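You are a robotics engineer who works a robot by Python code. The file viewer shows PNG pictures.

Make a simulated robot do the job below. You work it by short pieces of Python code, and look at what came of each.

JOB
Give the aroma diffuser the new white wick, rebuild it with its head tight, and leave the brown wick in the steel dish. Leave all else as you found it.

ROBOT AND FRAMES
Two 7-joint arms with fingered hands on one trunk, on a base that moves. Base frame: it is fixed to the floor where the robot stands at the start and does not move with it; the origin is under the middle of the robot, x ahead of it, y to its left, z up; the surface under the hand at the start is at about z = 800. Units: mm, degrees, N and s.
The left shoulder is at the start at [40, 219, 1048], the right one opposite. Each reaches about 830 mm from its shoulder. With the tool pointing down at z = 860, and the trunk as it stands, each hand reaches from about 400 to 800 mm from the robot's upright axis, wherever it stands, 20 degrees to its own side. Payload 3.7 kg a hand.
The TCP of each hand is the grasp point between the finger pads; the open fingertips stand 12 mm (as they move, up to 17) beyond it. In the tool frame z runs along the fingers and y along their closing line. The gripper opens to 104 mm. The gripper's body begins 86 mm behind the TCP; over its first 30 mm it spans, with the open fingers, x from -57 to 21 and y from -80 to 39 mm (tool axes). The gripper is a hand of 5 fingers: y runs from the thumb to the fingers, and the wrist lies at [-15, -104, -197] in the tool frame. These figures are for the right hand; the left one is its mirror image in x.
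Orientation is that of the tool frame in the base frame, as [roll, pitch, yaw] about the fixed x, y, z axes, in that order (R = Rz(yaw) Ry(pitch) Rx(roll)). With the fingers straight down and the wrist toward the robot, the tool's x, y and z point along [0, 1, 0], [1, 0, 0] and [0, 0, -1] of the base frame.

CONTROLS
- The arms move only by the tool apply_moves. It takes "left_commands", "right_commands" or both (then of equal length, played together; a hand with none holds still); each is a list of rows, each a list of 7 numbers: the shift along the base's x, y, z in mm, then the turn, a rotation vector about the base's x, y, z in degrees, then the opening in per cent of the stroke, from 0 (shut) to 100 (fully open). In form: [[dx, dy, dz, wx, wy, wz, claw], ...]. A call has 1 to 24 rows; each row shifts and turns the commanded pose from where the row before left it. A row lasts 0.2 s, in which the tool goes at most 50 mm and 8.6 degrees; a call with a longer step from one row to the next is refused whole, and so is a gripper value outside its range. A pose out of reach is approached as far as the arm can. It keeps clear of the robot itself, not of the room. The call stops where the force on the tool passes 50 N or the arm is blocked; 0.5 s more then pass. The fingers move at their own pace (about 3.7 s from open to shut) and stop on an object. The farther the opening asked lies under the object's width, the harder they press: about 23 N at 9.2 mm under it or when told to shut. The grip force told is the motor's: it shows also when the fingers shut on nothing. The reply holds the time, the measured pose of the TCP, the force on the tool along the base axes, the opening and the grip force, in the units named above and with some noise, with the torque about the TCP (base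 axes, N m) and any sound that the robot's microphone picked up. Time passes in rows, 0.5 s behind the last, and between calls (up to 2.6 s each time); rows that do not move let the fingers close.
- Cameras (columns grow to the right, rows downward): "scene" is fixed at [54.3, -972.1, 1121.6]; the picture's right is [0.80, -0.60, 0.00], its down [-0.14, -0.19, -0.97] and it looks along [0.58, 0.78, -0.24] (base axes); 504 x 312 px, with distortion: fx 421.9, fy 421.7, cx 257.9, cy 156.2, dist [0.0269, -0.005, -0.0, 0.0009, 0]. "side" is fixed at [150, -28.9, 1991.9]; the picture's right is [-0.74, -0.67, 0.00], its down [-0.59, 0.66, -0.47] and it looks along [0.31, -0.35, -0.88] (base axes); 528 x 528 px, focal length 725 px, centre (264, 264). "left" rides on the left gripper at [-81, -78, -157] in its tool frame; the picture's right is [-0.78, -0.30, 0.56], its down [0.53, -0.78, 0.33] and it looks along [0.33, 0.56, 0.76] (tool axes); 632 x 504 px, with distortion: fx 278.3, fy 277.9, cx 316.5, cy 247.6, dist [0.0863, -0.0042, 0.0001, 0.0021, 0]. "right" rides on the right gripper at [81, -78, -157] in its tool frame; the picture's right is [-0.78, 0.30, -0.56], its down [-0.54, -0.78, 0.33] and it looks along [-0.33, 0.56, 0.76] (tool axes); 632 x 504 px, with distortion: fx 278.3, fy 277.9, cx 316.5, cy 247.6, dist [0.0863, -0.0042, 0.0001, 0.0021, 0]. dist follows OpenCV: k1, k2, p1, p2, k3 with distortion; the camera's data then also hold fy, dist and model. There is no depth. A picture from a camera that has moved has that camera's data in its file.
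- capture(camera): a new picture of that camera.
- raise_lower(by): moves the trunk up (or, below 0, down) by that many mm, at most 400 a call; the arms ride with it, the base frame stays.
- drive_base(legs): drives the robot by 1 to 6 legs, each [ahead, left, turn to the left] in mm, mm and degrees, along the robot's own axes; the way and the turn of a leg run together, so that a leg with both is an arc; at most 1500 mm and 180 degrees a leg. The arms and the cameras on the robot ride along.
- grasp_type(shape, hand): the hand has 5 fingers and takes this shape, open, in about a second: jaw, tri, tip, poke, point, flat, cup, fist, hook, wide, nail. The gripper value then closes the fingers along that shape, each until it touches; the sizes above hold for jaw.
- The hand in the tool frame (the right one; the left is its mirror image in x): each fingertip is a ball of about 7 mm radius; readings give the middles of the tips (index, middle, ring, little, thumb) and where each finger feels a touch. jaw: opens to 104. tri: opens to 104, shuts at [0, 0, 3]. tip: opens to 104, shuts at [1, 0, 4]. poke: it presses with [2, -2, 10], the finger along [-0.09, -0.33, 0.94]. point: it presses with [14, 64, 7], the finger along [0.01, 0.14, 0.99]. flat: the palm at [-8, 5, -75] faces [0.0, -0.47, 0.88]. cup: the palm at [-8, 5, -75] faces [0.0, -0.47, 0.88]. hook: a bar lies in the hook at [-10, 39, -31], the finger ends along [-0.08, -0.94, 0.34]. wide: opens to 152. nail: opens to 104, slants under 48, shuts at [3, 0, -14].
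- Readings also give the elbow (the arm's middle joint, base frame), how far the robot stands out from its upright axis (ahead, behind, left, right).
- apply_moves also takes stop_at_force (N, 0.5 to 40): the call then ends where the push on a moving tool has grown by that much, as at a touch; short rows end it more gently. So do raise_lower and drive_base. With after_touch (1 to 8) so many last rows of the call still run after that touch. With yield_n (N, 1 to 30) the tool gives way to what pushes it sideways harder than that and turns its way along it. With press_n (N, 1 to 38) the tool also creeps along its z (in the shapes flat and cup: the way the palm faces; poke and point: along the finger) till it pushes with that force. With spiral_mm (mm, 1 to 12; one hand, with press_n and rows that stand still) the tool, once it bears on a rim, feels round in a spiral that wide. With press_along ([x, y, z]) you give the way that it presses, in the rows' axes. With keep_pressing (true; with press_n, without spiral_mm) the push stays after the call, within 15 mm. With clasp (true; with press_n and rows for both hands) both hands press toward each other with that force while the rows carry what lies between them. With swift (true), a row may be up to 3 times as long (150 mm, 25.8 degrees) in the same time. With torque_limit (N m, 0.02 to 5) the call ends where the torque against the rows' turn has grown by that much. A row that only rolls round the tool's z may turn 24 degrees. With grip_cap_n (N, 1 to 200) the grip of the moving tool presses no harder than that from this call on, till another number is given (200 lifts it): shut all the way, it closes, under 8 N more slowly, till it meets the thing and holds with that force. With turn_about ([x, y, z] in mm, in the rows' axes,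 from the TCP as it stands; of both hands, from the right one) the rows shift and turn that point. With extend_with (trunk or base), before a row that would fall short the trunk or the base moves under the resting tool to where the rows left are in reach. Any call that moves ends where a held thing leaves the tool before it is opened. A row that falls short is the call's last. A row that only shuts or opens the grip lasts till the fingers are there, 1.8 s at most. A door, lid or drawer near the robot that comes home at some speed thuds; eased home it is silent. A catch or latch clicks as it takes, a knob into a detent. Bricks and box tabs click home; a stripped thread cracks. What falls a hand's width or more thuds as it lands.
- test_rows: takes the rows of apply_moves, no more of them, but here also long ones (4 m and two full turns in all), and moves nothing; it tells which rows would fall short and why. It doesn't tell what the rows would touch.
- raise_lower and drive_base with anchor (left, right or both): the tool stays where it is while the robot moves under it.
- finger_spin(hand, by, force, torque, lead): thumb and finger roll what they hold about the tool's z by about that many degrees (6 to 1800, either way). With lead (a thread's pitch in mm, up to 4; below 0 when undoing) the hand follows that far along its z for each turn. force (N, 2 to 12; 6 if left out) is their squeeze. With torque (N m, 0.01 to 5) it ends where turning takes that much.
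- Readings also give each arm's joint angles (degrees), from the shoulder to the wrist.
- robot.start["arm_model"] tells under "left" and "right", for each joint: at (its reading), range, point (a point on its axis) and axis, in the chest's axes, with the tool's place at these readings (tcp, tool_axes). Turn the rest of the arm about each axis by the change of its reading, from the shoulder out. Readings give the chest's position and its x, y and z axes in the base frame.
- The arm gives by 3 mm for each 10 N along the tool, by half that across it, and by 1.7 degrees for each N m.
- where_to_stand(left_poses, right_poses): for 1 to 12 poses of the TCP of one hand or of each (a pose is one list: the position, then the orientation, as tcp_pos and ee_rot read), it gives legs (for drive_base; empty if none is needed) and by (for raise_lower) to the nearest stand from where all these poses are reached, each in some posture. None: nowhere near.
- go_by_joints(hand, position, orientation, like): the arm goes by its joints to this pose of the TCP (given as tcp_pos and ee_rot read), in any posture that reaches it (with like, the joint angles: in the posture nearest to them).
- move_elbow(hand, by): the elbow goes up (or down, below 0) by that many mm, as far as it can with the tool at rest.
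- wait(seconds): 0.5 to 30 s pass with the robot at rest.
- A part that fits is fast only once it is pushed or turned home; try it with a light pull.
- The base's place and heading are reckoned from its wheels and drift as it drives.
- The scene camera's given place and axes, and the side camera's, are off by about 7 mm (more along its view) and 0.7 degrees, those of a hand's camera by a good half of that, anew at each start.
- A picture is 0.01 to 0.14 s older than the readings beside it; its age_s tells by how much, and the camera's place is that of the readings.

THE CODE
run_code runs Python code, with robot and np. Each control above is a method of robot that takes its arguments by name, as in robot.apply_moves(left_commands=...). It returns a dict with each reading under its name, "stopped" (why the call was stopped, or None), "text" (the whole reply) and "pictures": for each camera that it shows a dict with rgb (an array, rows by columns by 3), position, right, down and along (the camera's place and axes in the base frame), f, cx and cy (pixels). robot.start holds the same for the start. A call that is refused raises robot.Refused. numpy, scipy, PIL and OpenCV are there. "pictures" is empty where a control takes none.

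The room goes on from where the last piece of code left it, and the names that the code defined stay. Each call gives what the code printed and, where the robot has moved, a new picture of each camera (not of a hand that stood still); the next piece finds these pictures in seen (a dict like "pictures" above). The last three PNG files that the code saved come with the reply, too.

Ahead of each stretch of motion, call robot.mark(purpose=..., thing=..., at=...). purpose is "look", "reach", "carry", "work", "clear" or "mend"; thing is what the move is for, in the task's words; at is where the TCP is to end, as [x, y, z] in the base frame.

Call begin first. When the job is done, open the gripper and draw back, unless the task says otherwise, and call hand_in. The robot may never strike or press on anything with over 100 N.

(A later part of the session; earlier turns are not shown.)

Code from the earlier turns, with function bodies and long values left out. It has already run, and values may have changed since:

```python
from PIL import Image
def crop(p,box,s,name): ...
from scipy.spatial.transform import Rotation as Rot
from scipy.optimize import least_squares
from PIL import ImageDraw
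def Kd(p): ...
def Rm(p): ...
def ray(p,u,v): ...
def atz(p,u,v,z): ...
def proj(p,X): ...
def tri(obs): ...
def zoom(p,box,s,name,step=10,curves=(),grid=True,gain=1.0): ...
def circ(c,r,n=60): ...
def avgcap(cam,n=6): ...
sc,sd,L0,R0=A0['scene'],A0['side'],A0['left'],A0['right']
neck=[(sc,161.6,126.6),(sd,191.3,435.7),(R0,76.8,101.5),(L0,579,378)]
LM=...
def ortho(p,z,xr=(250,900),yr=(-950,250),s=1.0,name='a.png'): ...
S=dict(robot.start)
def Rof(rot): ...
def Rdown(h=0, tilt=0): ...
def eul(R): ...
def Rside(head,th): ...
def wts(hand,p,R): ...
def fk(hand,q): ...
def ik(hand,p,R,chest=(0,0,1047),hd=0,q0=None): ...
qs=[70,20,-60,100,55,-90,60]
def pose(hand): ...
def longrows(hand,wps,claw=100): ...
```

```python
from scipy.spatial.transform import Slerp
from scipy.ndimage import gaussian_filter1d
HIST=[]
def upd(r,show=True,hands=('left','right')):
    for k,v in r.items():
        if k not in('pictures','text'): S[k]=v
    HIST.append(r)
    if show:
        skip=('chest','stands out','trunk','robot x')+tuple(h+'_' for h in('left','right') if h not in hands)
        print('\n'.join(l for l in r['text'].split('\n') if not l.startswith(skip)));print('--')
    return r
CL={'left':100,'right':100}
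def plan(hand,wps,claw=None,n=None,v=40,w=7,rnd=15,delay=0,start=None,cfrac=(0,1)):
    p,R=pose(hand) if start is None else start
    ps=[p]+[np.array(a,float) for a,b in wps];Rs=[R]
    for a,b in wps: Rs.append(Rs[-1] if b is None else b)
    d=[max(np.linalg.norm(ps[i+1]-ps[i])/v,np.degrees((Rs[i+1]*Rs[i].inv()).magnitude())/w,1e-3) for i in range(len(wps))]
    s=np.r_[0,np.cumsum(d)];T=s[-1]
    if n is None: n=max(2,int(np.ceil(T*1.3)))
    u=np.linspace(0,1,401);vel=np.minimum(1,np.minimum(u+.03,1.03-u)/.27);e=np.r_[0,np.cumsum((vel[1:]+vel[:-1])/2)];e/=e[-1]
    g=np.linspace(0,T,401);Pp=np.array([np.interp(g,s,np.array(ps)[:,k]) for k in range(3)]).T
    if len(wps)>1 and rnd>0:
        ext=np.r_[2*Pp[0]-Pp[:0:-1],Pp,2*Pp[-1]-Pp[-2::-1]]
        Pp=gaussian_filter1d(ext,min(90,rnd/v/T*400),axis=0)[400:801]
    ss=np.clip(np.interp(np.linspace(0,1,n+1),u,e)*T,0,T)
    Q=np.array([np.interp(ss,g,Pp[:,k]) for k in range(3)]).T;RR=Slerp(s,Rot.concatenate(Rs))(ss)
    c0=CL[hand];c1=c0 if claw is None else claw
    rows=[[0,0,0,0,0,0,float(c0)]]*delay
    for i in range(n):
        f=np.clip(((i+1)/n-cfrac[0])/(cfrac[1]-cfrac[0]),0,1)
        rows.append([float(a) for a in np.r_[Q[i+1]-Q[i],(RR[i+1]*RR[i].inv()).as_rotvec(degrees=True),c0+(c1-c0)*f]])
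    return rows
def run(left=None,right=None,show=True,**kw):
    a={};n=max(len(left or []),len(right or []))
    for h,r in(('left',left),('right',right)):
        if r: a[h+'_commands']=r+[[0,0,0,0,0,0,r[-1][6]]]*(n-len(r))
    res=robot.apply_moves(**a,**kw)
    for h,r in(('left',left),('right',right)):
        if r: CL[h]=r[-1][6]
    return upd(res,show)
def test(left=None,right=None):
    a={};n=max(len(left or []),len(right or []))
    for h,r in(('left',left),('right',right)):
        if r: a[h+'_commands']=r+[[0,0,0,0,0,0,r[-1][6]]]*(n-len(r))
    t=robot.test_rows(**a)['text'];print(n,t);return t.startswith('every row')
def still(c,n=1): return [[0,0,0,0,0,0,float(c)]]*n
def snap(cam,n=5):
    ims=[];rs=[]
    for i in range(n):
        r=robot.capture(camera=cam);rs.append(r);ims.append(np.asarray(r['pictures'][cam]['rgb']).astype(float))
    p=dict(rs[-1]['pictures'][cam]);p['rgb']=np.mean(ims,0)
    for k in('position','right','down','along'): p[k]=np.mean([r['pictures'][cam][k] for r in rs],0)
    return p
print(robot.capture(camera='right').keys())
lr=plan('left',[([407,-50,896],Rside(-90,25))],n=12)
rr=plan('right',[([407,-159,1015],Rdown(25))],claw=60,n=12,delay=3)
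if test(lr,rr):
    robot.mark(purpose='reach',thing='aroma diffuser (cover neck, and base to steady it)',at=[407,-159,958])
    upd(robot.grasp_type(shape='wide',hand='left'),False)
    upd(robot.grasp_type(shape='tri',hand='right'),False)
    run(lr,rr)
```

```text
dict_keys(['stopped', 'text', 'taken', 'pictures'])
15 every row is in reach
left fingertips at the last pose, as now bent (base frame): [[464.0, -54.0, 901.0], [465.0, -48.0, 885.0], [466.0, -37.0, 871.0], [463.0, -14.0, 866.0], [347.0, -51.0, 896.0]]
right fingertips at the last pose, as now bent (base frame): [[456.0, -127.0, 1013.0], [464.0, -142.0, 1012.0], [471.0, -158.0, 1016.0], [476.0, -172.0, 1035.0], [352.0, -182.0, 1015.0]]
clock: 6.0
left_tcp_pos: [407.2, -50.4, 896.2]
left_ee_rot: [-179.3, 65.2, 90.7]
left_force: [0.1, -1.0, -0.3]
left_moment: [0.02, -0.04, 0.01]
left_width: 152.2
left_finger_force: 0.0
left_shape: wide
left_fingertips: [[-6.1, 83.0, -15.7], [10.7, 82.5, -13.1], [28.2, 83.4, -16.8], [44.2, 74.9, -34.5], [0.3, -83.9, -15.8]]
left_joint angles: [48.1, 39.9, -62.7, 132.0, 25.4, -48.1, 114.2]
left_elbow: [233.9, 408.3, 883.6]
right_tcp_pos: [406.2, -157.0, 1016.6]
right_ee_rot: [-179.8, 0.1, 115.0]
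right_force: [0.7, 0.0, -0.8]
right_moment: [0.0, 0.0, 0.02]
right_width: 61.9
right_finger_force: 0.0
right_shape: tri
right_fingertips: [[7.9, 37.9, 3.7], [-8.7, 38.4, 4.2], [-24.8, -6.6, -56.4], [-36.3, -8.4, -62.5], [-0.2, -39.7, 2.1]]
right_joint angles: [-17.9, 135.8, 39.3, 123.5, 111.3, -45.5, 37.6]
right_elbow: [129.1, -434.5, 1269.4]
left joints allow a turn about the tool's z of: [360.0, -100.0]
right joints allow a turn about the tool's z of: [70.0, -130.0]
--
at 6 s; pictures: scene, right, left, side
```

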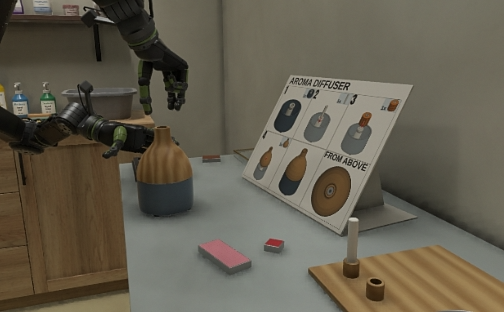

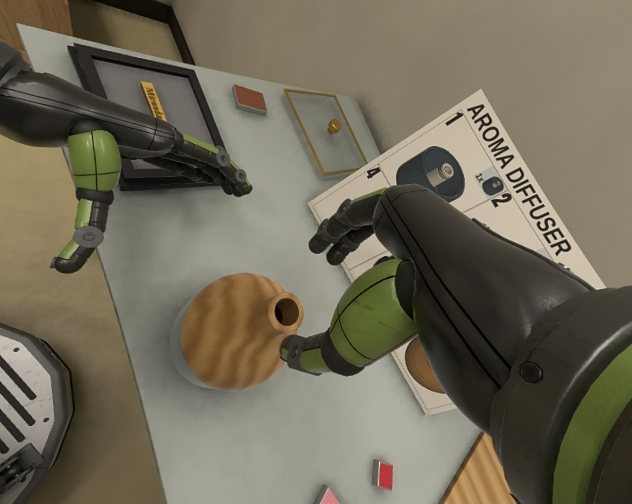

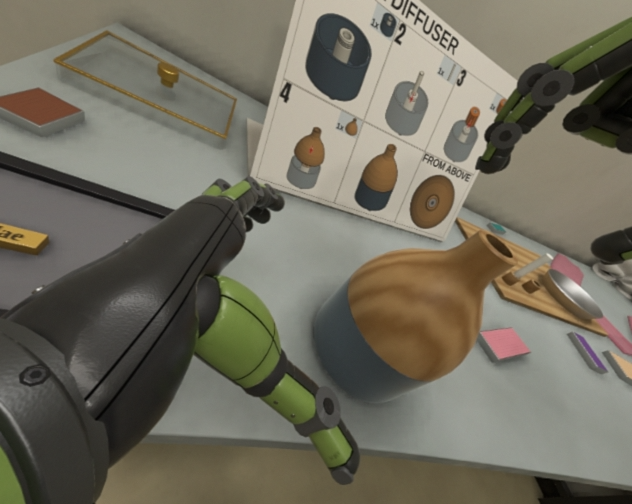

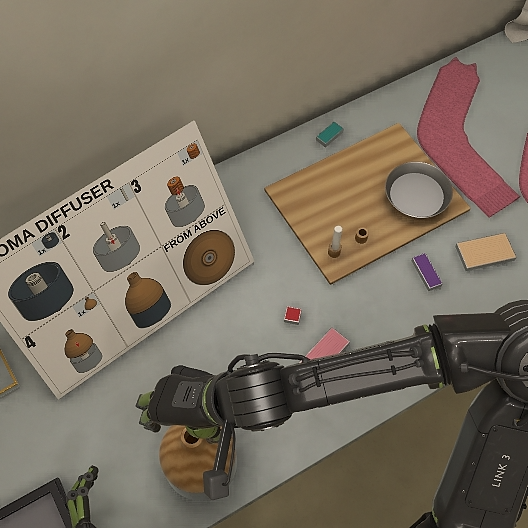

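```python
R1=snap('right');L1=snap('left');sd1=snap('side');sc1=snap('scene')
def sheet(items,name,half=14,s=11,cols=4,gain=1.2):
    W=(2*half+1)*s;rows=(len(items)+cols-1)//cols
    out=Image.new('RGB',(cols*(W+4),rows*(W+4)))
    for i,(p,u,v,lab) in enumerate(items):
        u=int(round(u));v=int(round(v))
        zoom(p,(u-half,v-half,u+half+1,v+half+1),s,'/tmp/t.bmp',step=5,gain=gain)
        im=Image.open('/tmp/t.bmp');ImageDraw.Draw(im).text((W//2-20,W-14),lab,fill=(255,0,255))
        out.paste(im,((i%cols)*(W+4),(i//cols)*(W+4)))
    out.save(name)
sheet([(R1,286,312,'neck'),(R1,384,474,'red'),(R1,328,485,'pinkA'),(R1,307,203,'cardBL'),(R1,481,90,'cardTL'),(R1,426,415,'cardBR'),(R1,17,25,'tablecorner'),(R1,249,98,'orange'),
 (L1,498,246,'neck'),(L1,480,332,'pinkA'),(L1,498,359,'pinkB'),(L1,529,351,'pinkC')],'a.png')
sheet([(L1,510,328,'L1pinkD'),(L1,444,240,'L1cardBR'),(L1,549,257,'L1wick'),(L0,355,219,'L0cardBL'),(L0,213,463,'L0tablecorner'),(R0,451,114,'R0cardTR'),(R0,146,66,'R0cardBL'),(sd,59,399,'sd BL'),(sd,254,262,'sd BR'),(sd,194,121,'sd TR'),(sc,242,176,'sc BL'),(sc,341,235,'sc BR')],'b.png')
sheet([(sc,290,75,'sc TL'),(sc,408,87,'sc TR'),(sc,119,163,'sc tablecorner')],'c.png')
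```

```text
at 6 s; pictures: a.png, b.png, c.png
```

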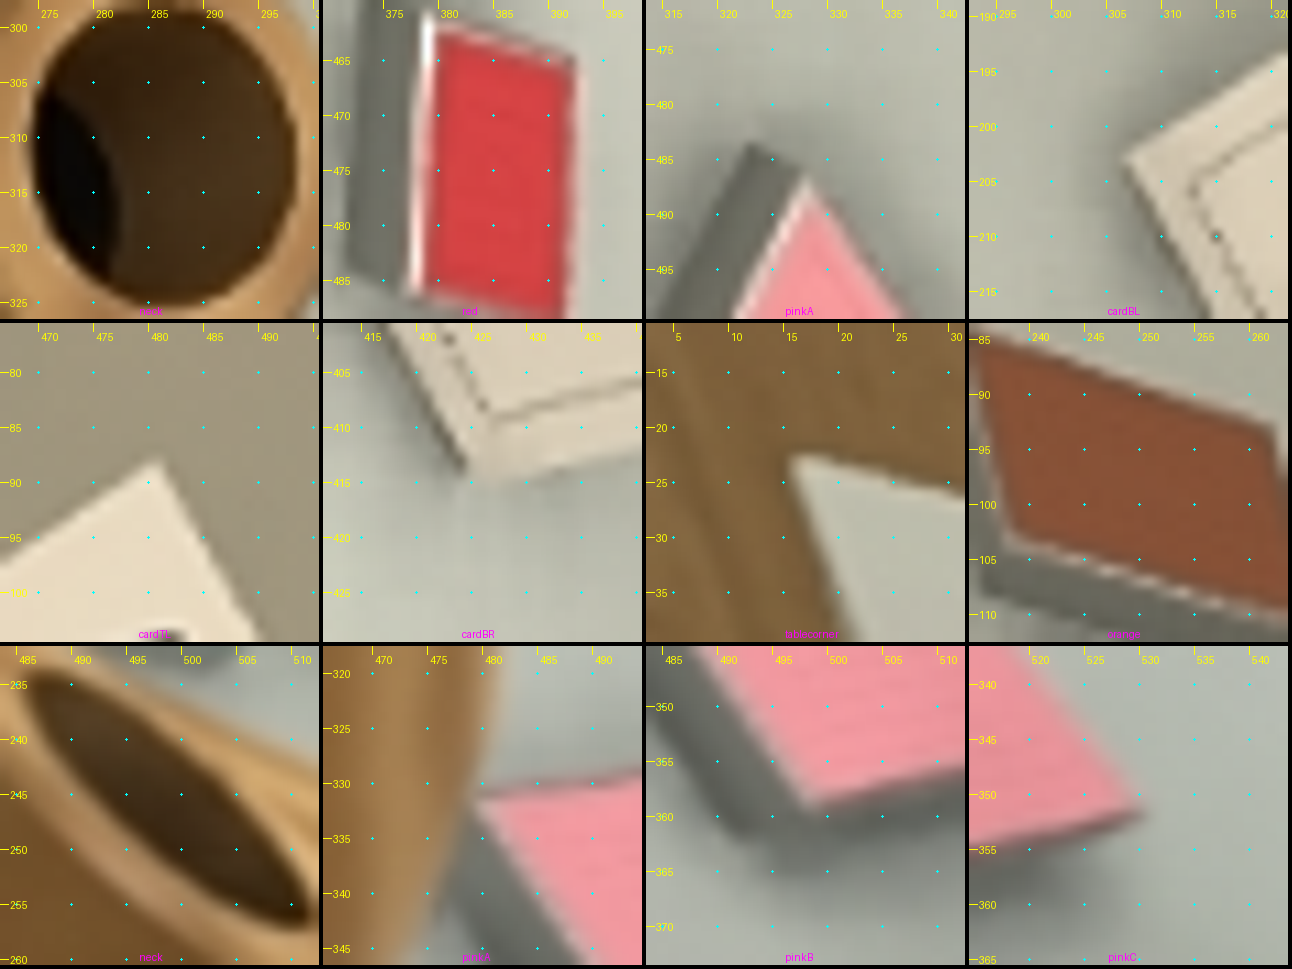

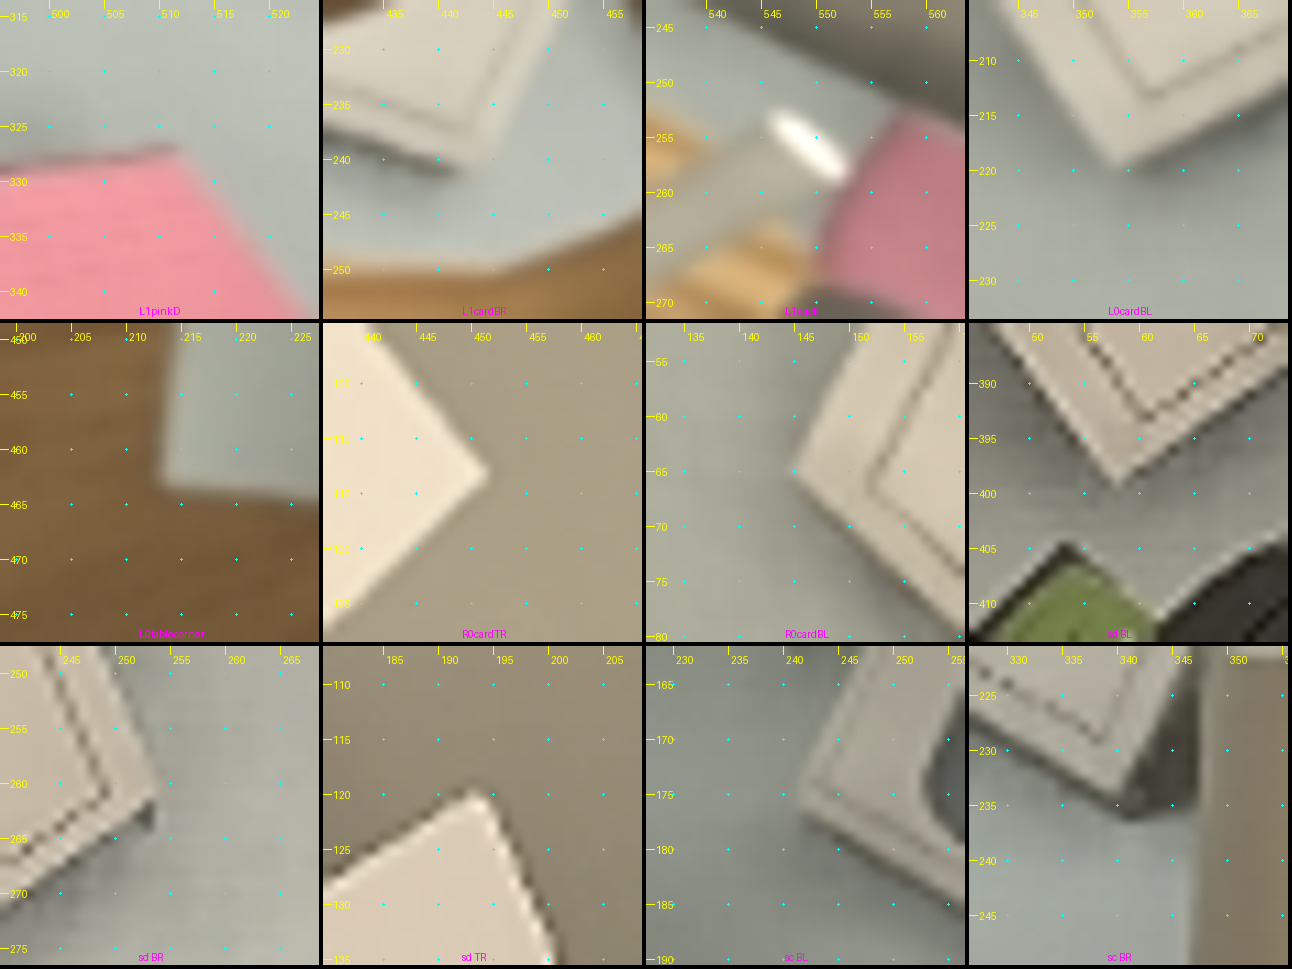

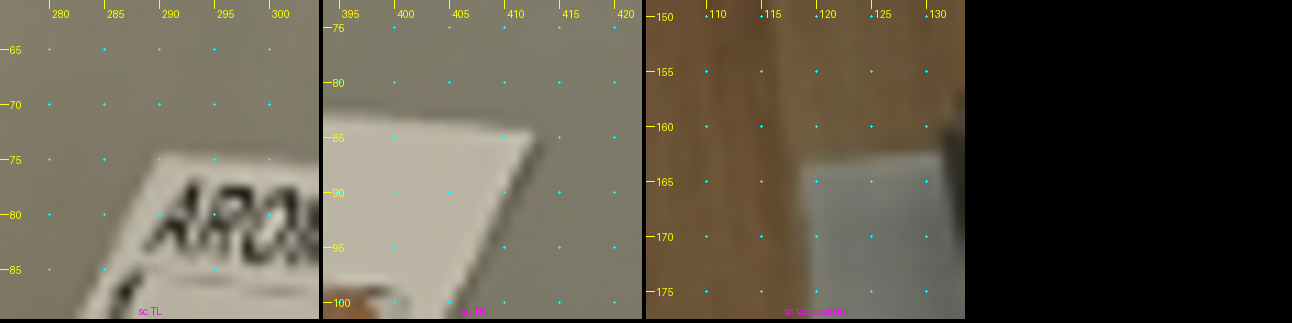

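```python
for p,n in [(sc,'scene'),(sd,'side'),(L0,'left'),(R0,'right'),(L1,'left'),(R1,'right'),(sc1,'scene'),(sd1,'side')]: p['cam']=n
_snap=snap
def snap(cam,n=5):
    p=_snap(cam,n);p['cam']=cam;return p
LM['neck']=neck+[(R1,286.4,311.7),(L1,498.5,245.2)]
LM['red']+=[(R1,385.3,475.5)]
LM['pinkA']+=[(R1,328,485.8),(L1,479,331.3)]
LM['pinkB']+=[(L1,497,359.8)];LM['pinkC']+=[(L1,530,351.3)];LM['pinkD']+=[(L1,511.7,327)]
LM['wick']=[(sc,353,219),(sd,338,228.6),(L1,549.3,256)]
LM['BL']=[(R1,306.3,202.7),(L0,353.8,220.3),(R0,144.4,65.2),(sd,58,399.6),(sc,241.2,176)]
LM['BLi']=[(R1,312.5,205.3),(L0,357,213.5),(R0,151.7,66.5),(sd,60.6,393.5)]
LM['BR']=[(R1,424.3,416),(L1,443.6,240.7),(sd,254,261),(sc,340.2,234.3)]
LM['BRi']=[(R1,425.6,409.5),(sd,249.5,261),(sc,338.6,229.4),(L1,442.7,237.6)]
LM['TL']=[(R1,480.9,87.7),(sc,289.9,74.3)]
LM['TR']=[(R0,451.7,113.2),(sd,193.8,119.3),(sc,412.8,84.4)]
LM['tc']=[(R1,15.4,22.2),(L0,212.9,463.3),(sc,118.5,163.2)]
LM['holder2']=[(sc,375.3,281),(sd,362,231.7)]
CAMS=['scene','side','left','right'];CAL={c:np.zeros(6) for c in CAMS}
def fix(p,c=None):
    c=CAL[p['cam']] if c is None else c
    M=Rm(p);q=dict(p);q['position']=np.array(p['position'])+M.T@c[:3]
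    M2=Rot.from_rotvec(np.radians(c[3:])).as_matrix()@M
    q['right'],q['down'],q['along']=M2;return q
KNOWN=[]
def ba(verbose=True):
    names=list(LM);X0=np.array([tri(LM[k])[0] for k in names])
    views={}
    for k in names:
        for p,u,v in LM[k]:
            if p['cam'] in('left','right'): views.setdefault(id(p),len(views))
    nv=len(views)
    def f(x,det=False):
        C={c:x[6*i:6*i+6] for i,c in enumerate(CAMS)};V=x[24:24+6*nv].reshape(-1,6);X=x[24+6*nv:].reshape(-1,3);r=[]
        for k,Xk in zip(names,X):
            for p,u,v in LM[k]:
                c=C[p['cam']]+(V[views[id(p)]] if id(p) in views else 0)
                e=proj(fix(p,c),Xk)[0]-[u,v];r+=list(e/0.4)
                if det and np.linalg.norm(e)>0.8: print('res',k,p['cam'],e)
        for p,Xk,u,v,sg in KNOWN:
            e=proj(fix(p,C[p['cam']]),Xk)[0]-[u,v];r+=list(e/sg)
            if det: print('known',p['cam'],e)
        for c in CAMS:
            s=1 if c in('scene','side') else .55
            r+=list(C[c]/(s*np.array([4,4,7,.45,.45,.45])))
        r+=list((V/np.array([.5,.5,.5,.12,.12,.12])).ravel())
        return np.array(r)
    s=least_squares(f,np.r_[np.concatenate([CAL[c] for c in CAMS]),np.zeros(6*nv),X0.ravel()],loss='soft_l1',f_scale=2,x_scale='jac')
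    f(s.x,True)
    for i,c in enumerate(CAMS): CAL[c]=s.x[6*i:6*i+6]
    sg=np.sqrt(np.diag(np.linalg.inv(s.jac.T@s.jac)))[24+6*nv:].reshape(-1,3)
    PT=dict(zip(names,s.x[24+6*nv:].reshape(-1,3)))
    if verbose:
        for c in CAMS: print(c,np.round(CAL[c],2).tolist())
        for k,g in zip(names,sg): print(k,PT[k],g)
    return PT
PT=ba()
def tips(hand):
    p,R=pose(hand);return p+R.apply(np.array(S[hand+'_fingertips']))
def ball(p,c,r=7):
    d=c-p['position'];d/=np.linalg.norm(d);a=np.cross(d,[0,0.1,1]);a/=np.linalg.norm(a);b=np.cross(d,a);t=np.linspace(0,2*np.pi,24)
    return np.r_[[c],c+r*(np.outer(np.cos(t),a)+np.outer(np.sin(t),b))]
q=fix(R1);zoom(q,(250,200,380,390),6,'a.png',curves=[ball(q,c) for c in tips('right')]+[circ(PT['neck'],16)],gain=1.5)
q=fix(L1);zoom(q,(450,100,632,290),6,'b.png',curves=[ball(q,c) for c in tips('right')]+[circ(PT['neck'],16)],gain=1.5)
```

```text
res BR right [ 0.6 -0.6]
scene [1.32, -2.2, 1.42, -0.06, 0.39, -0.11]
side [-0.25, -0.39, 8.54, -0.02, 0.05, 0.21]
left [2.92, -0.89, 2.45, -0.08, -0.17, 0.09]
right [0.94, 1.7, -1.57, -0.22, 0.08, -0.24]
pinkA [ 400.4 -385.6  810. ] [1.9 1.5 1.6]
pinkB [ 360.7 -385.9  808.4] [1.9 1.4 1.7]
pinkC [ 361.6 -483.1  808.9] [2.  1.7 1.8]
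pinkD [ 401.  -482.8  809.7] [2.  1.7 1.8]
red [ 468.1 -455.1  810.3] [2.1 1.7 1.8]
board [ 459.9 -548.3  806.2] [2.2 1.9 1.9]
neck [ 406.  -160.2  973.4] [1.7 1.1 1.2]
wick [ 494.5 -601.   893. ] [2.2 2.1 1.8]
BL [658.4 -73.8 801.2] [2.6 1.5 2. ]
BLi [660.2 -83.9 808.1] [2.7 1.5 2.2]
BR [ 592.7 -490.1  802.4] [2.4 1.8 1.9]
BRi [ 597.  -482.   808.2] [2.4 1.8 1.9]
TL [ 806.5  -96.1 1064.2] [3.4 1.7 1.7]
TR [ 741.9 -512.8 1064.2] [2.8 2.  1.8]
tc [447.7 272.1 796.9] [2.2 3.4 2.6]
holder2 [ 476.8 -658.6  829.7] [2.4 2.3 2. ]
at 6 s; pictures: a.png, b.png
```

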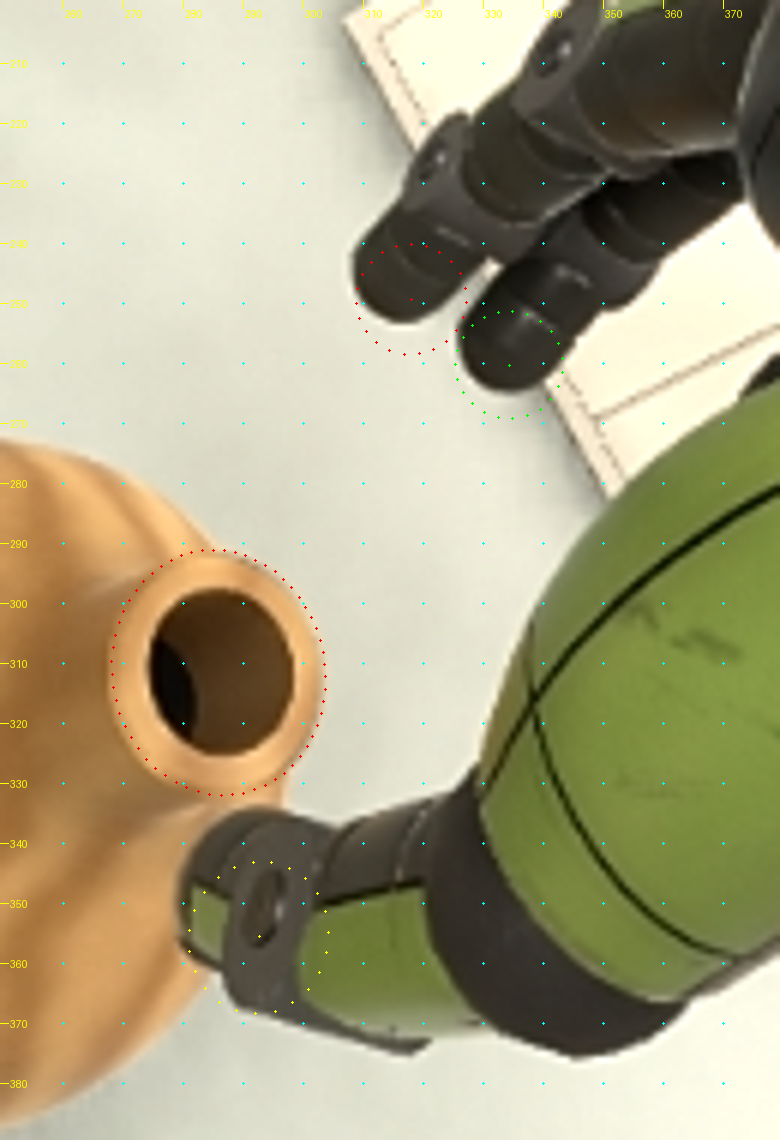

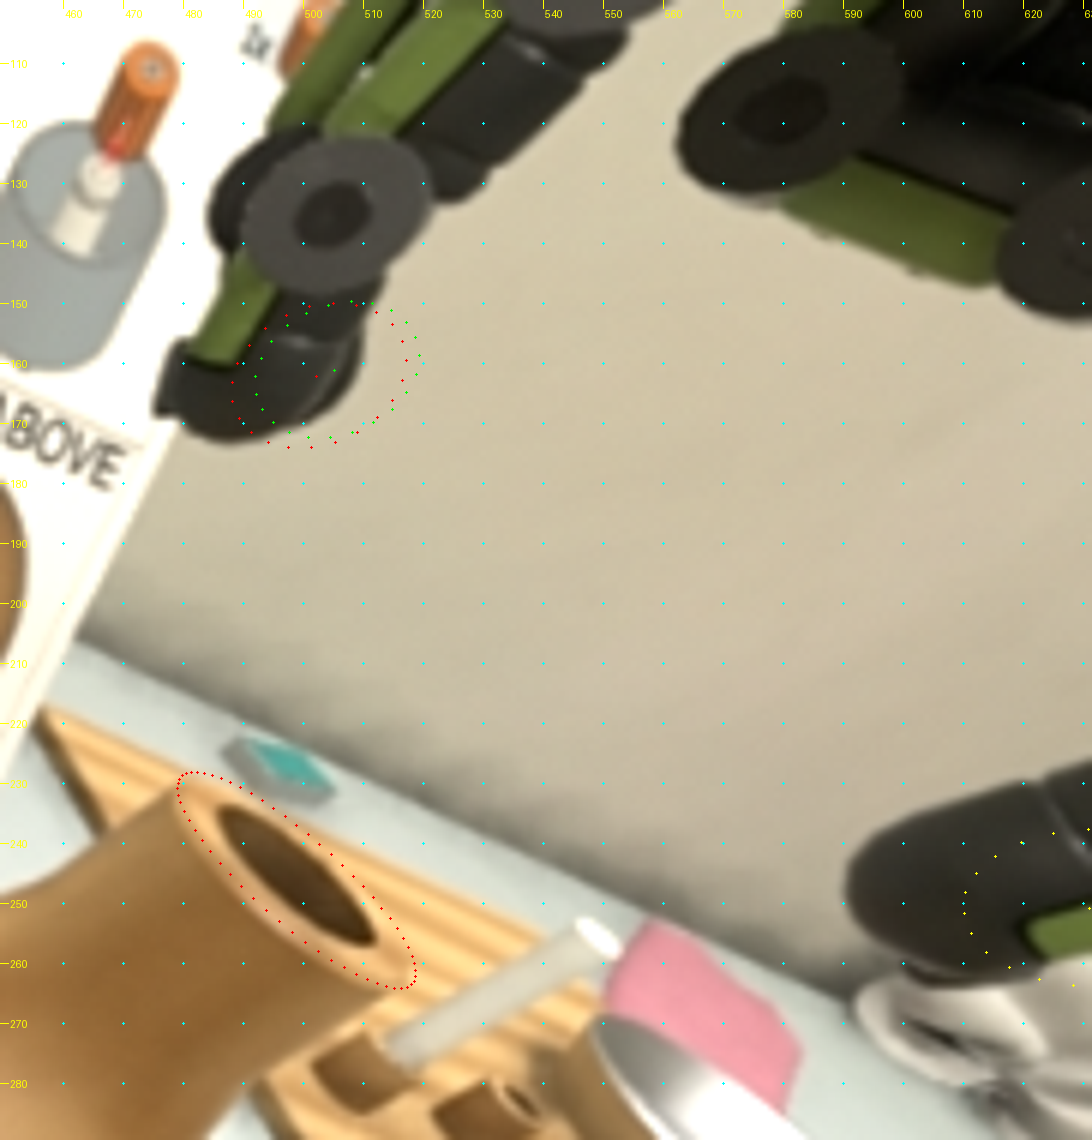

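```python
T=tips('right')
KNOWN[:]=[(R1,T[0],316.6,244.6,1.0),(R1,T[1],334.2,256,1.0),(R1,T[4],292,348,2.0),(L1,T[0],494,160,2.0),(L1,T[4],611,247,4.0)]
PT=ba()
q=fix(R1);zoom(q,(30,130,280,290),5,'a.png',curves=[ball(q,c) for c in tips('left')],gain=1.5)
q=fix(sc1);zoom(q,(100,80,210,170),10,'b.png',curves=[ball(q,c) for c in list(tips('right'))+list(tips('left'))],gain=1.8)
q=fix(L1);zoom(q,(220,170,380,500),3.5,'c.png',curves=[ball(q,c) for c in tips('left')],gain=1.5)
```

```text
res BR right [ 0.6 -0.7]
known right [0.9 0.5]
known right [-0.5 -0. ]
known right [0.4 0.7]
known left [-0.3  0.9]
known left [7.1 0.3]
scene [-1.37, -3.35, -0.82, 0.0, 0.35, -0.18]
side [1.5, -0.4, 9.66, 0.02, -0.07, 0.2]
left [6.09, 0.8, -0.34, -0.06, -0.18, 0.04]
right [1.4, 4.59, -3.64, -0.1, 0.09, -0.26]
pinkA [ 396.4 -387.3  811.7] [1.1 1.1 1.4]
pinkB [ 356.7 -387.5  810.1] [1.  1.1 1.4]
pinkC [ 357.5 -484.5  810.7] [1.1 1.3 1.6]
pinkD [ 396.8 -484.2  811.4] [1.2 1.3 1.6]
red [ 463.8 -456.6  811.9] [1.2 1.3 1.6]
board [ 455.5 -549.7  808. ] [1.4 1.5 1.7]
neck [ 402.3 -162.4  975. ] [0.8 0.6 0.8]
wick [ 490.1 -602.2  894.6] [1.4 1.7 1.6]
BL [653.9 -76.6 802.6] [1.8 1.1 1.8]
BLi [655.6 -86.6 809.4] [2.  1.  2.1]
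BR [ 588.2 -491.7  804. ] [1.5 1.5 1.7]
BRi [ 592.4 -483.6  809.7] [1.5 1.4 1.6]
TL [ 801.8  -99.  1064.5] [2.7 1.2 1.4]
TR [ 737.3 -514.4 1065. ] [2.  1.6 1.5]
tc [444.2 268.4 798.4] [1.5 3.1 2.5]
holder2 [ 472.4 -659.7  831.4] [1.5 1.9 1.8]
at 6 s; pictures: a.png, b.png, c.png
```

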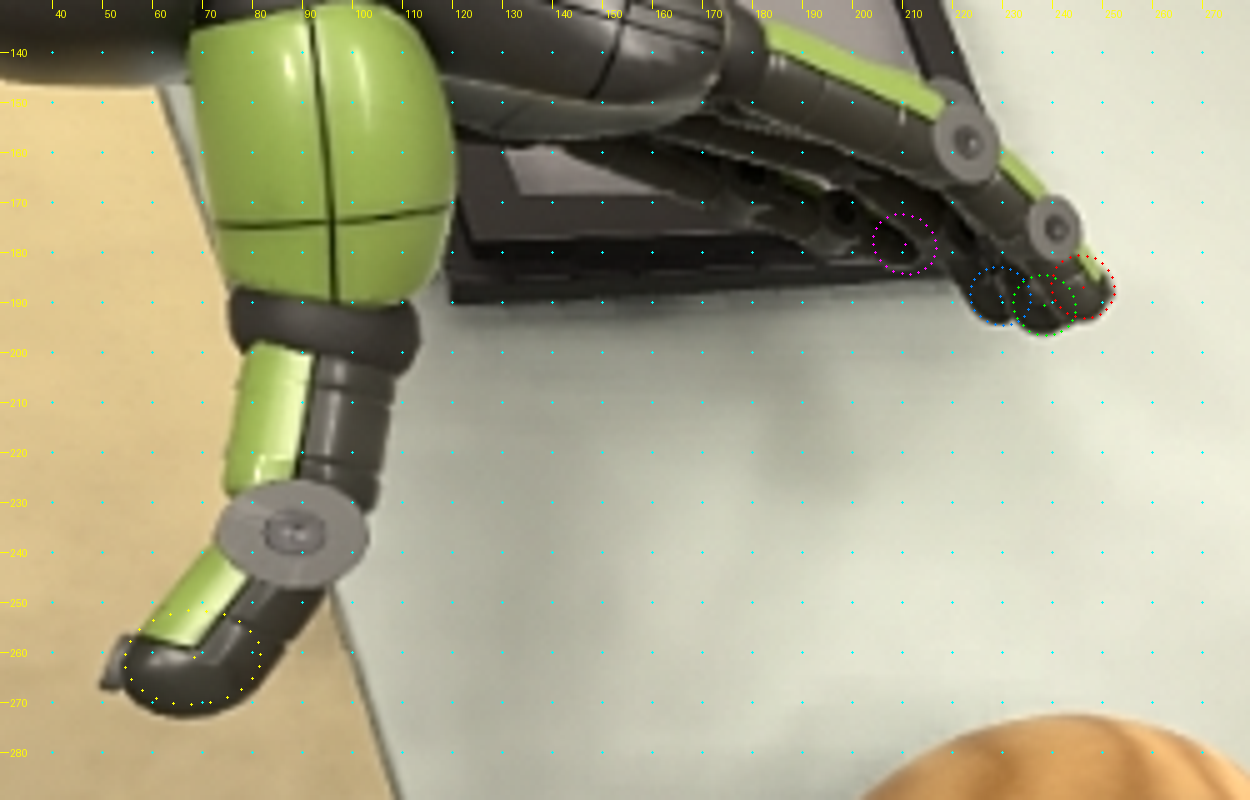

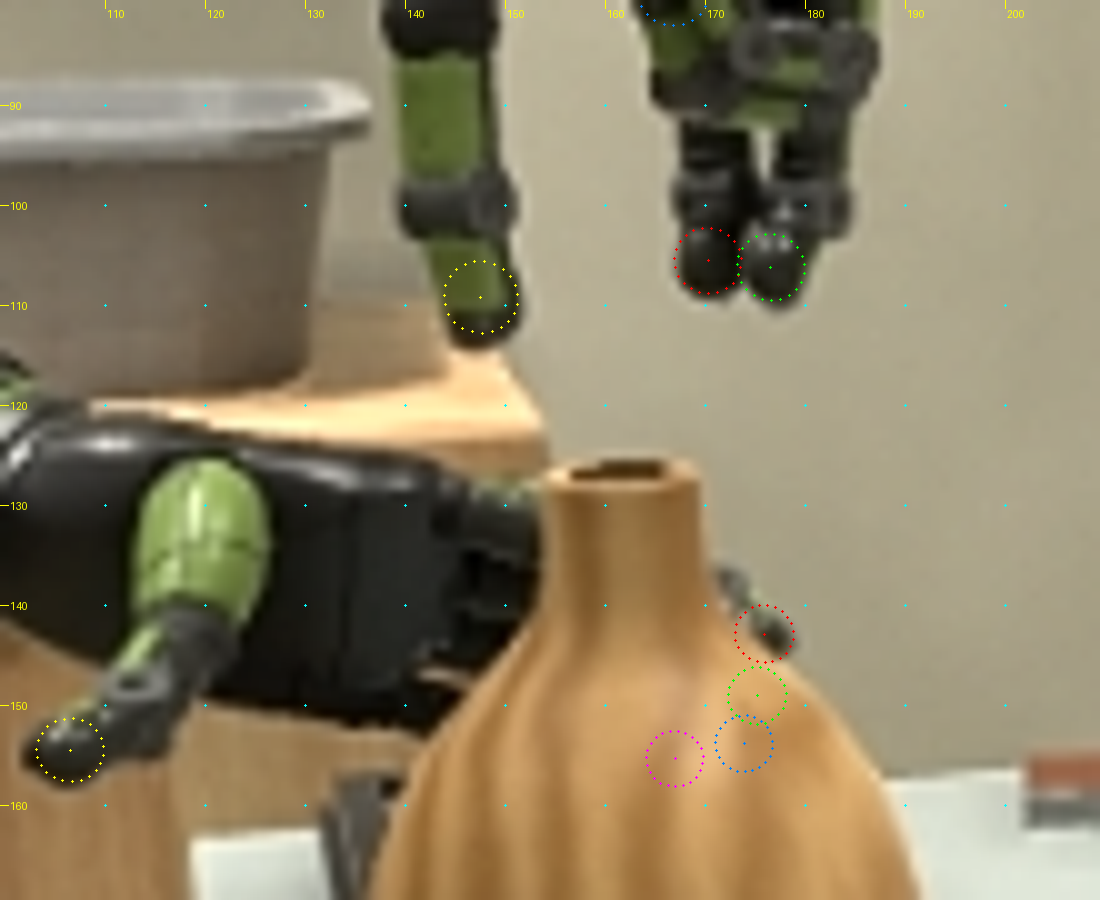

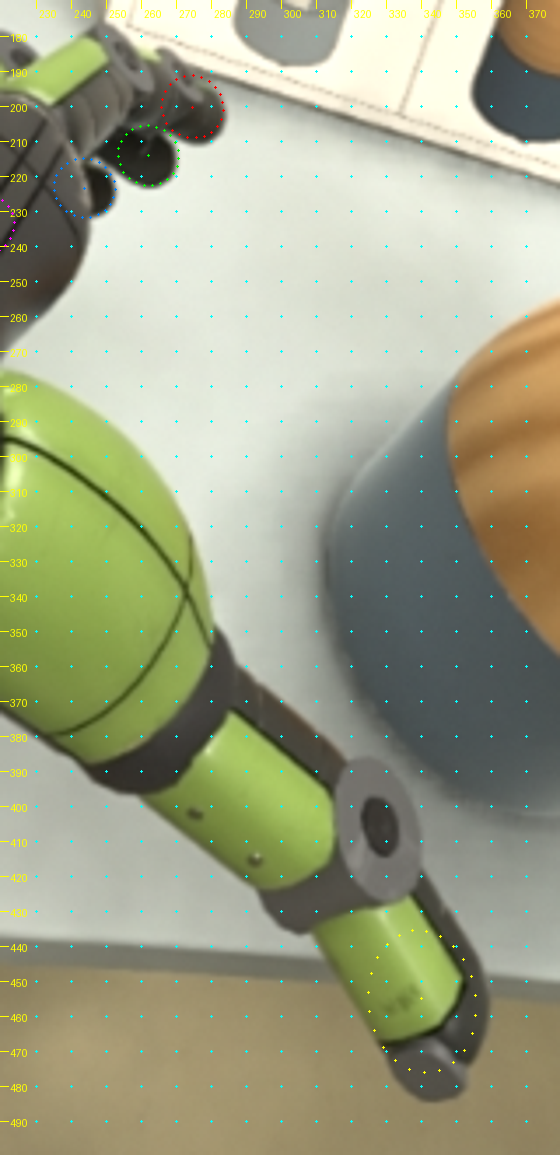

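```python
def handeye(r,h):
    p=r['pictures'][h];R=Rof(r[h+'_ee_rot']).as_matrix();t=np.array(r[h+'_tcp_pos'])
    return R.T@(np.array(p['position'])-t),Rm(p)@R
HE={}
for h in('left','right'):
    a=[handeye(r,h) for r in(robot.start,HIST[-1])];print([x[0] for x in a])
    HE[h]=(np.mean([x[0] for x in a],0),np.mean([x[1] for x in a],0))
def tcp_from(p):
    t,M=HE[p['cam']];R=Rot.from_matrix(Rm(p).T@M);return np.array(p['position'])-R.apply(t),R
def refresh(h):
    p=snap(h,3);t,R=tcp_from(p);S[h+'_tcp_pos']=t;S[h+'_ee_rot']=eul(R);return p
refresh('right');print(S['right_tcp_pos'],S['right_ee_rot'])
D=np.array([402.3,-162.4])
robot.mark(purpose='reach',thing='diffuser cover (neck)',at=[402.3,-162.4,963])
run(right=plan('right',[([402.5,-162.3,995],Rdown(25)),([402.5,-162.3,963],Rdown(25))],claw=46,n=5))
R2=snap('right');L2=snap('left')
q=fix(R2);zoom(q,(250,220,380,380),6,'a.png',curves=[ball(q,c) for c in tips('right')]+[circ(PT['neck'],15.7)],gain=1.5)
q=fix(L2);zoom(q,(420,170,580,340),6,'b.png',curves=[ball(q,c) for c in tips('right')]+[circ(PT['neck'],15.7)],gain=1.5)
print(tcp_from(R2)[0])
```

```text
Traceback (most recent call last):
  File "code15", line 7, in <module>
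    a=[handeye(r,h) for r in(robot.start,HIST[-1])];print([x[0] for x in a])
       ~~~~~~~^^^^^
  File "code15", line 3, in handeye
    p=r['pictures'][h];R=Rof(r[h+'_ee_rot']).as_matrix();t=np.array(r[h+'_tcp_pos'])
      ~~~~~~~~~~~~~^^^
KeyError: 'left'
at 6 s; pictures: none, as the robot has not moved
```

```python
print(HIST[-1]['pictures'].keys())
HE={}
for h in('left','right'):
    a=[handeye(r,h) for r in(robot.start,HIST[-1]) if h in r['pictures']]
    a.append(handeye(dict(HIST[-1],pictures={h:{'left':L1,'right':R1}[h]}),h));print([x[0] for x in a])
    HE[h]=(np.mean([x[0] for x in a],0),np.mean([x[1] for x in a],0))
def tcp_from(p):
    t,M=HE[p['cam']];R=Rot.from_matrix(Rm(p).T@M);return np.array(p['position'])-R.apply(t),R
print([robot.capture(camera='right')['pictures']['right']['position'] for i in range(4)])
D=np.array([402.3,-162.4])
robot.mark(purpose='reach',thing='diffuser cover (neck)',at=[402.3,-162.4,963])
run(right=plan('right',[([402.5,-162.3,995],Rdown(25)),([402.5,-162.3,963],Rdown(25))],claw=46,n=5))
R2=snap('right');L2=snap('left')
q=fix(R2);zoom(q,(250,220,380,380),6,'a.png',curves=[ball(q,c) for c in tips('right')]+[circ(PT['neck'],15.7)],gain=1.5)
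q=fix(L2);zoom(q,(420,170,580,340),6,'b.png',curves=[ball(q,c) for c in tips('right')]+[circ(PT['neck'],15.7)],gain=1.5)
print(tcp_from(R2)[0])
```

```text
dict_keys([])
[array([ -80.9,  -78.4, -156.6]), array([ -81.8,  -78.7, -157.7])]
[array([  82. ,  -78.2, -155.6]), array([  80.6,  -77.9, -156.7])]
[array([ 301.9, -116.4, 1173.4]), array([ 301.9, -116.4, 1173.4]), array([ 301.9, -116.4, 1173.4]), array([ 301.9, -116.4, 1173.4])]
clock: 7.4
left_tcp_pos: [407.4, -50.6, 896.1]
left_ee_rot: [-179.3, 65.2, 90.7]
left_force: [-1.6, -0.1, 0.2]
left_moment: [-0.02, -0.01, 0.02]
left_width: 152.2
left_finger_force: 0.0
left_shape: wide
left_fingertips: [[-6.1, 83.0, -15.7], [10.7, 82.5, -13.1], [28.2, 83.4, -16.8], [44.2, 74.9, -34.5], [0.3, -83.9, -15.8]]
left_joint angles: [48.0, 40.0, -62.7, 131.9, 25.3, -48.0, 114.2]
left_elbow: [236.5, 407.9, 881.7]
right_tcp_pos: [403.1, -163.5, 962.8]
right_ee_rot: [179.9, -0.3, 115.0]
right_force: [0.4, -0.4, -1.1]
right_moment: [0.0, -0.01, 0.01]
right_width: 46.9
right_finger_force: 0.0
right_shape: tri
right_fingertips: [[7.8, 31.6, 3.4], [-8.7, 30.9, 4.2], [-25.6, -7.1, -54.9], [-37.2, -8.7, -60.9], [-0.9, -31.5, 3.1]]
right_joint angles: [-21.7, 134.2, 34.4, 129.9, 97.4, -38.9, 47.3]
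right_elbow: [139.3, -442.0, 1254.8]
right joints allow a turn about the tool's z of: [80.0, -140.0]
--
[ 402.1 -163.   963.4]
at 7 s; pictures: scene, right, side, a.png, b.png
```

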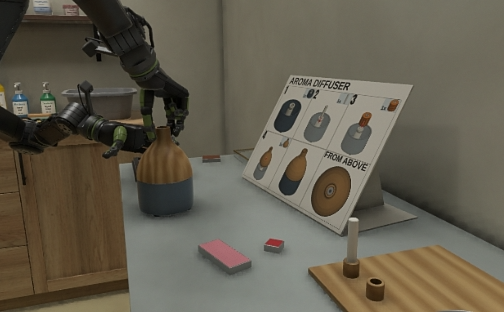

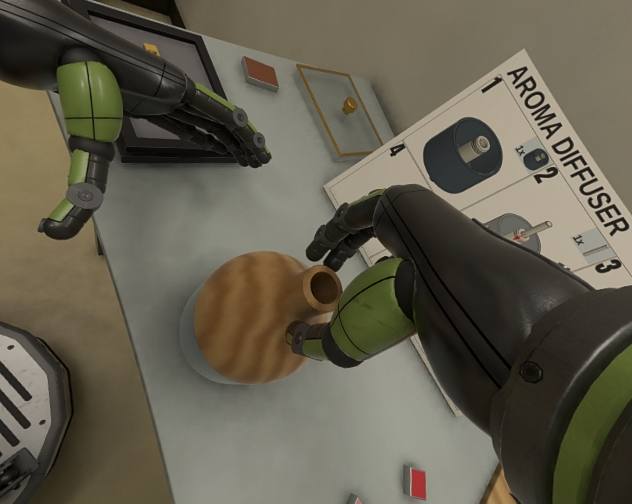

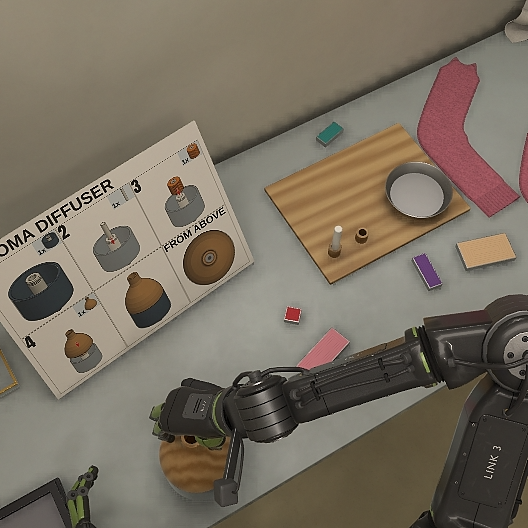

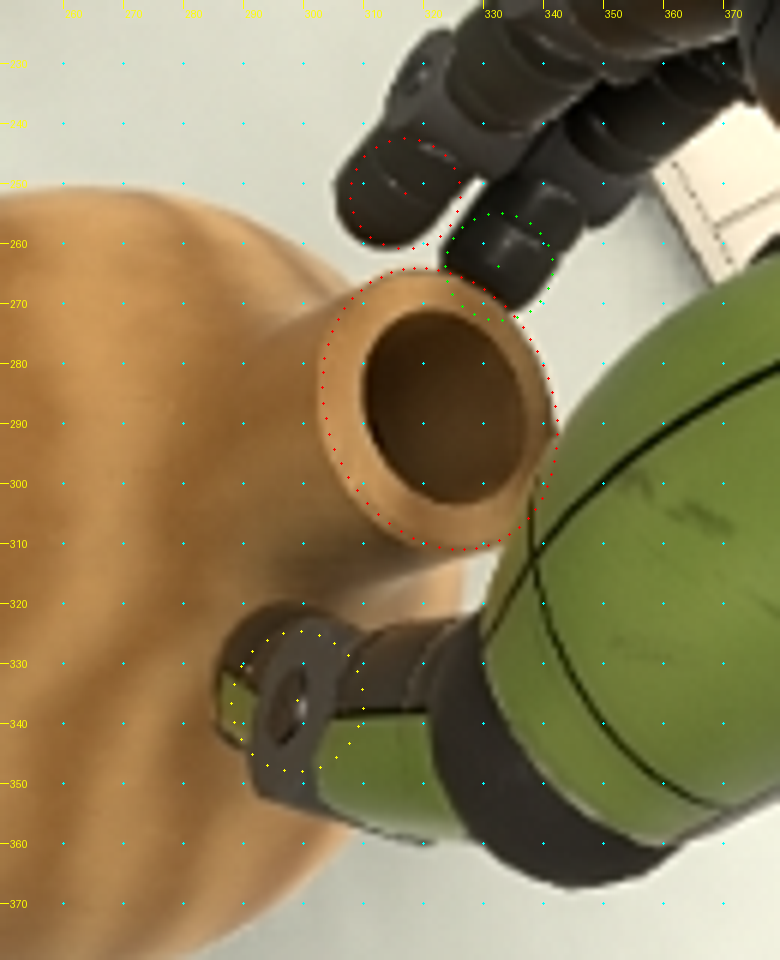

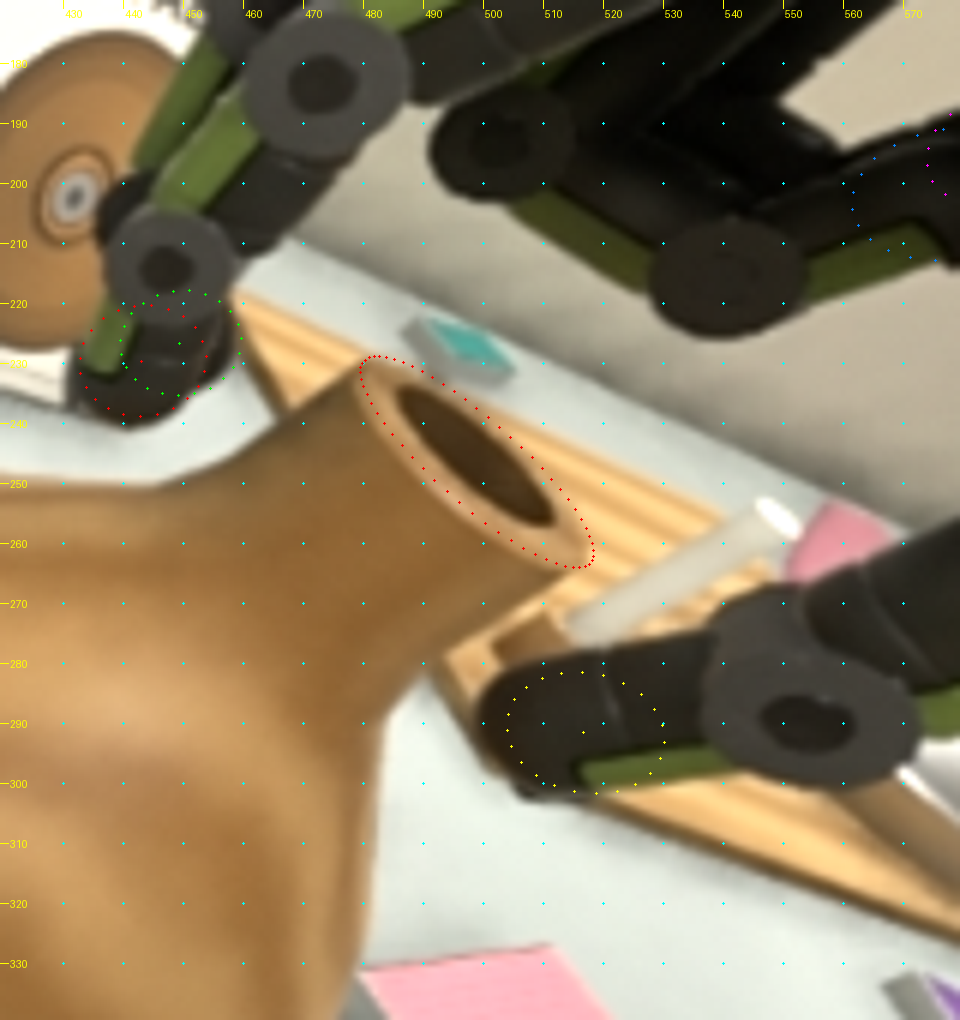

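```python
HE['right']=(np.array([81,-78,-156.7]),HE['right'][1]);HE['left']=(np.array([-81,-78,-156.7]),HE['left'][1])
CMD={'right':(np.array([402.6,-163,963.]),Rdown(25)),'left':(np.array([407.2,-50.3,896.1]),Rside(-90,25))}
def meas(hand): return np.array(S[hand+'_tcp_pos'],float),Rof(S[hand+'_ee_rot'])
def pose(hand): return CMD[hand][0].copy(),CMD[hand][1]
def tips(hand):
    p,R=meas(hand);return p+R.apply(np.array(S[hand+'_fingertips']))
def run(left=None,right=None,show=True,**kw):
    a={};n=max(len(left or []),len(right or []))
    for h,r in(('left',left),('right',right)):
        if r: a[h+'_commands']=r+[[0,0,0,0,0,0,r[-1][6]]]*(n-len(r))
    res=robot.apply_moves(**a,**kw)
    hs=[h for h,r in(('left',left),('right',right)) if r]
    upd(res,show,hs)
    for h,r in(('left',left),('right',right)):
        if r:
            CL[h]=r[-1][6];p,R=pose(h)
            for x in r: p=p+np.array(x[:3]);R=Rot.from_rotvec(x[3:6],degrees=True)*R
            mp,mR=meas(h)
            if res['stopped'] or any(k in kw for k in('press_n','yield_n')) or np.linalg.norm(mp-p)>4:
                print('sync',h,'cmd',p,'meas',mp,res['stopped']);p=mp
                if np.degrees((mR*R.inv()).magnitude())>1: R=mR
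            CMD[h]=(p,R)
    return res
run(right=still(0,1)+still(0,2),grip_cap_n=16)
G_cover=meas('right')[0];R3=snap('right');L3=snap('left')
robot.mark(purpose='carry',thing='diffuser cover (lift off and set aside)',at=[535,-305,895])
run(right=[[0,0,d,0,0,0,0] for d in(2,4,6,6)])
sc4=snap('scene');zoom(sc4,(115,100,215,230),7,'a.png')
```

```text
clock: 9.4
right_tcp_pos: [403.2, -163.3, 962.6]
right_ee_rot: [179.9, -0.3, 115.0]
right_force: [-0.2, 0.3, 0.7]
right_mean force: [0.2, -0.08, 0.15]
right_moment: [0.0, 0.03, 0.01]
right_width: 25.7
right_finger_force: 11.8
right_shape: tri
right_fingertips: [[9.3, 18.6, 4.2], [-9.3, 19.0, 4.5], [-24.9, -7.2, -63.9], [-36.2, -8.7, -68.1], [0.1, -21.0, 2.8]]
right_touch: [[6.3, 14.8, 4.4], [-6.3, 15.3, 3.9], -, -, [-0.2, -15.3, 2.8]]
right_joint angles: [-21.7, 134.3, 34.4, 129.8, 97.4, -38.9, 47.2]
right_elbow: [139.6, -434.9, 1253.8]
right joints allow a turn about the tool's z of: [80.0, -140.0]
--
clock: 10.7
right_tcp_pos: [403.0, -161.5, 980.9]
right_ee_rot: [179.9, -0.3, 115.0]
right_force: [0.0, 0.2, -0.7]
right_moment: [-0.02, -0.02, 0.01]
right_width: 23.9
right_finger_force: 16.2
right_shape: tri
right_fingertips: [[8.6, 18.8, 4.1], [-10.4, 19.0, 3.2], [-24.2, -4.4, -66.1], [-37.0, -4.5, -71.6], [0.1, -21.0, 2.8]]
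right_touch: [[7.5, 14.9, 4.7], [-7.2, 15.1, 4.1], -, -, [-0.1, -15.6, 3.1]]
right_joint angles: [-20.1, 133.9, 36.2, 128.3, 102.2, -41.4, 43.8]
right_elbow: [135.9, -439.1, 1258.1]
right joints allow a turn about the tool's z of: [80.0, -140.0]
--
at 11 s; pictures: scene, right, side, a.png
```

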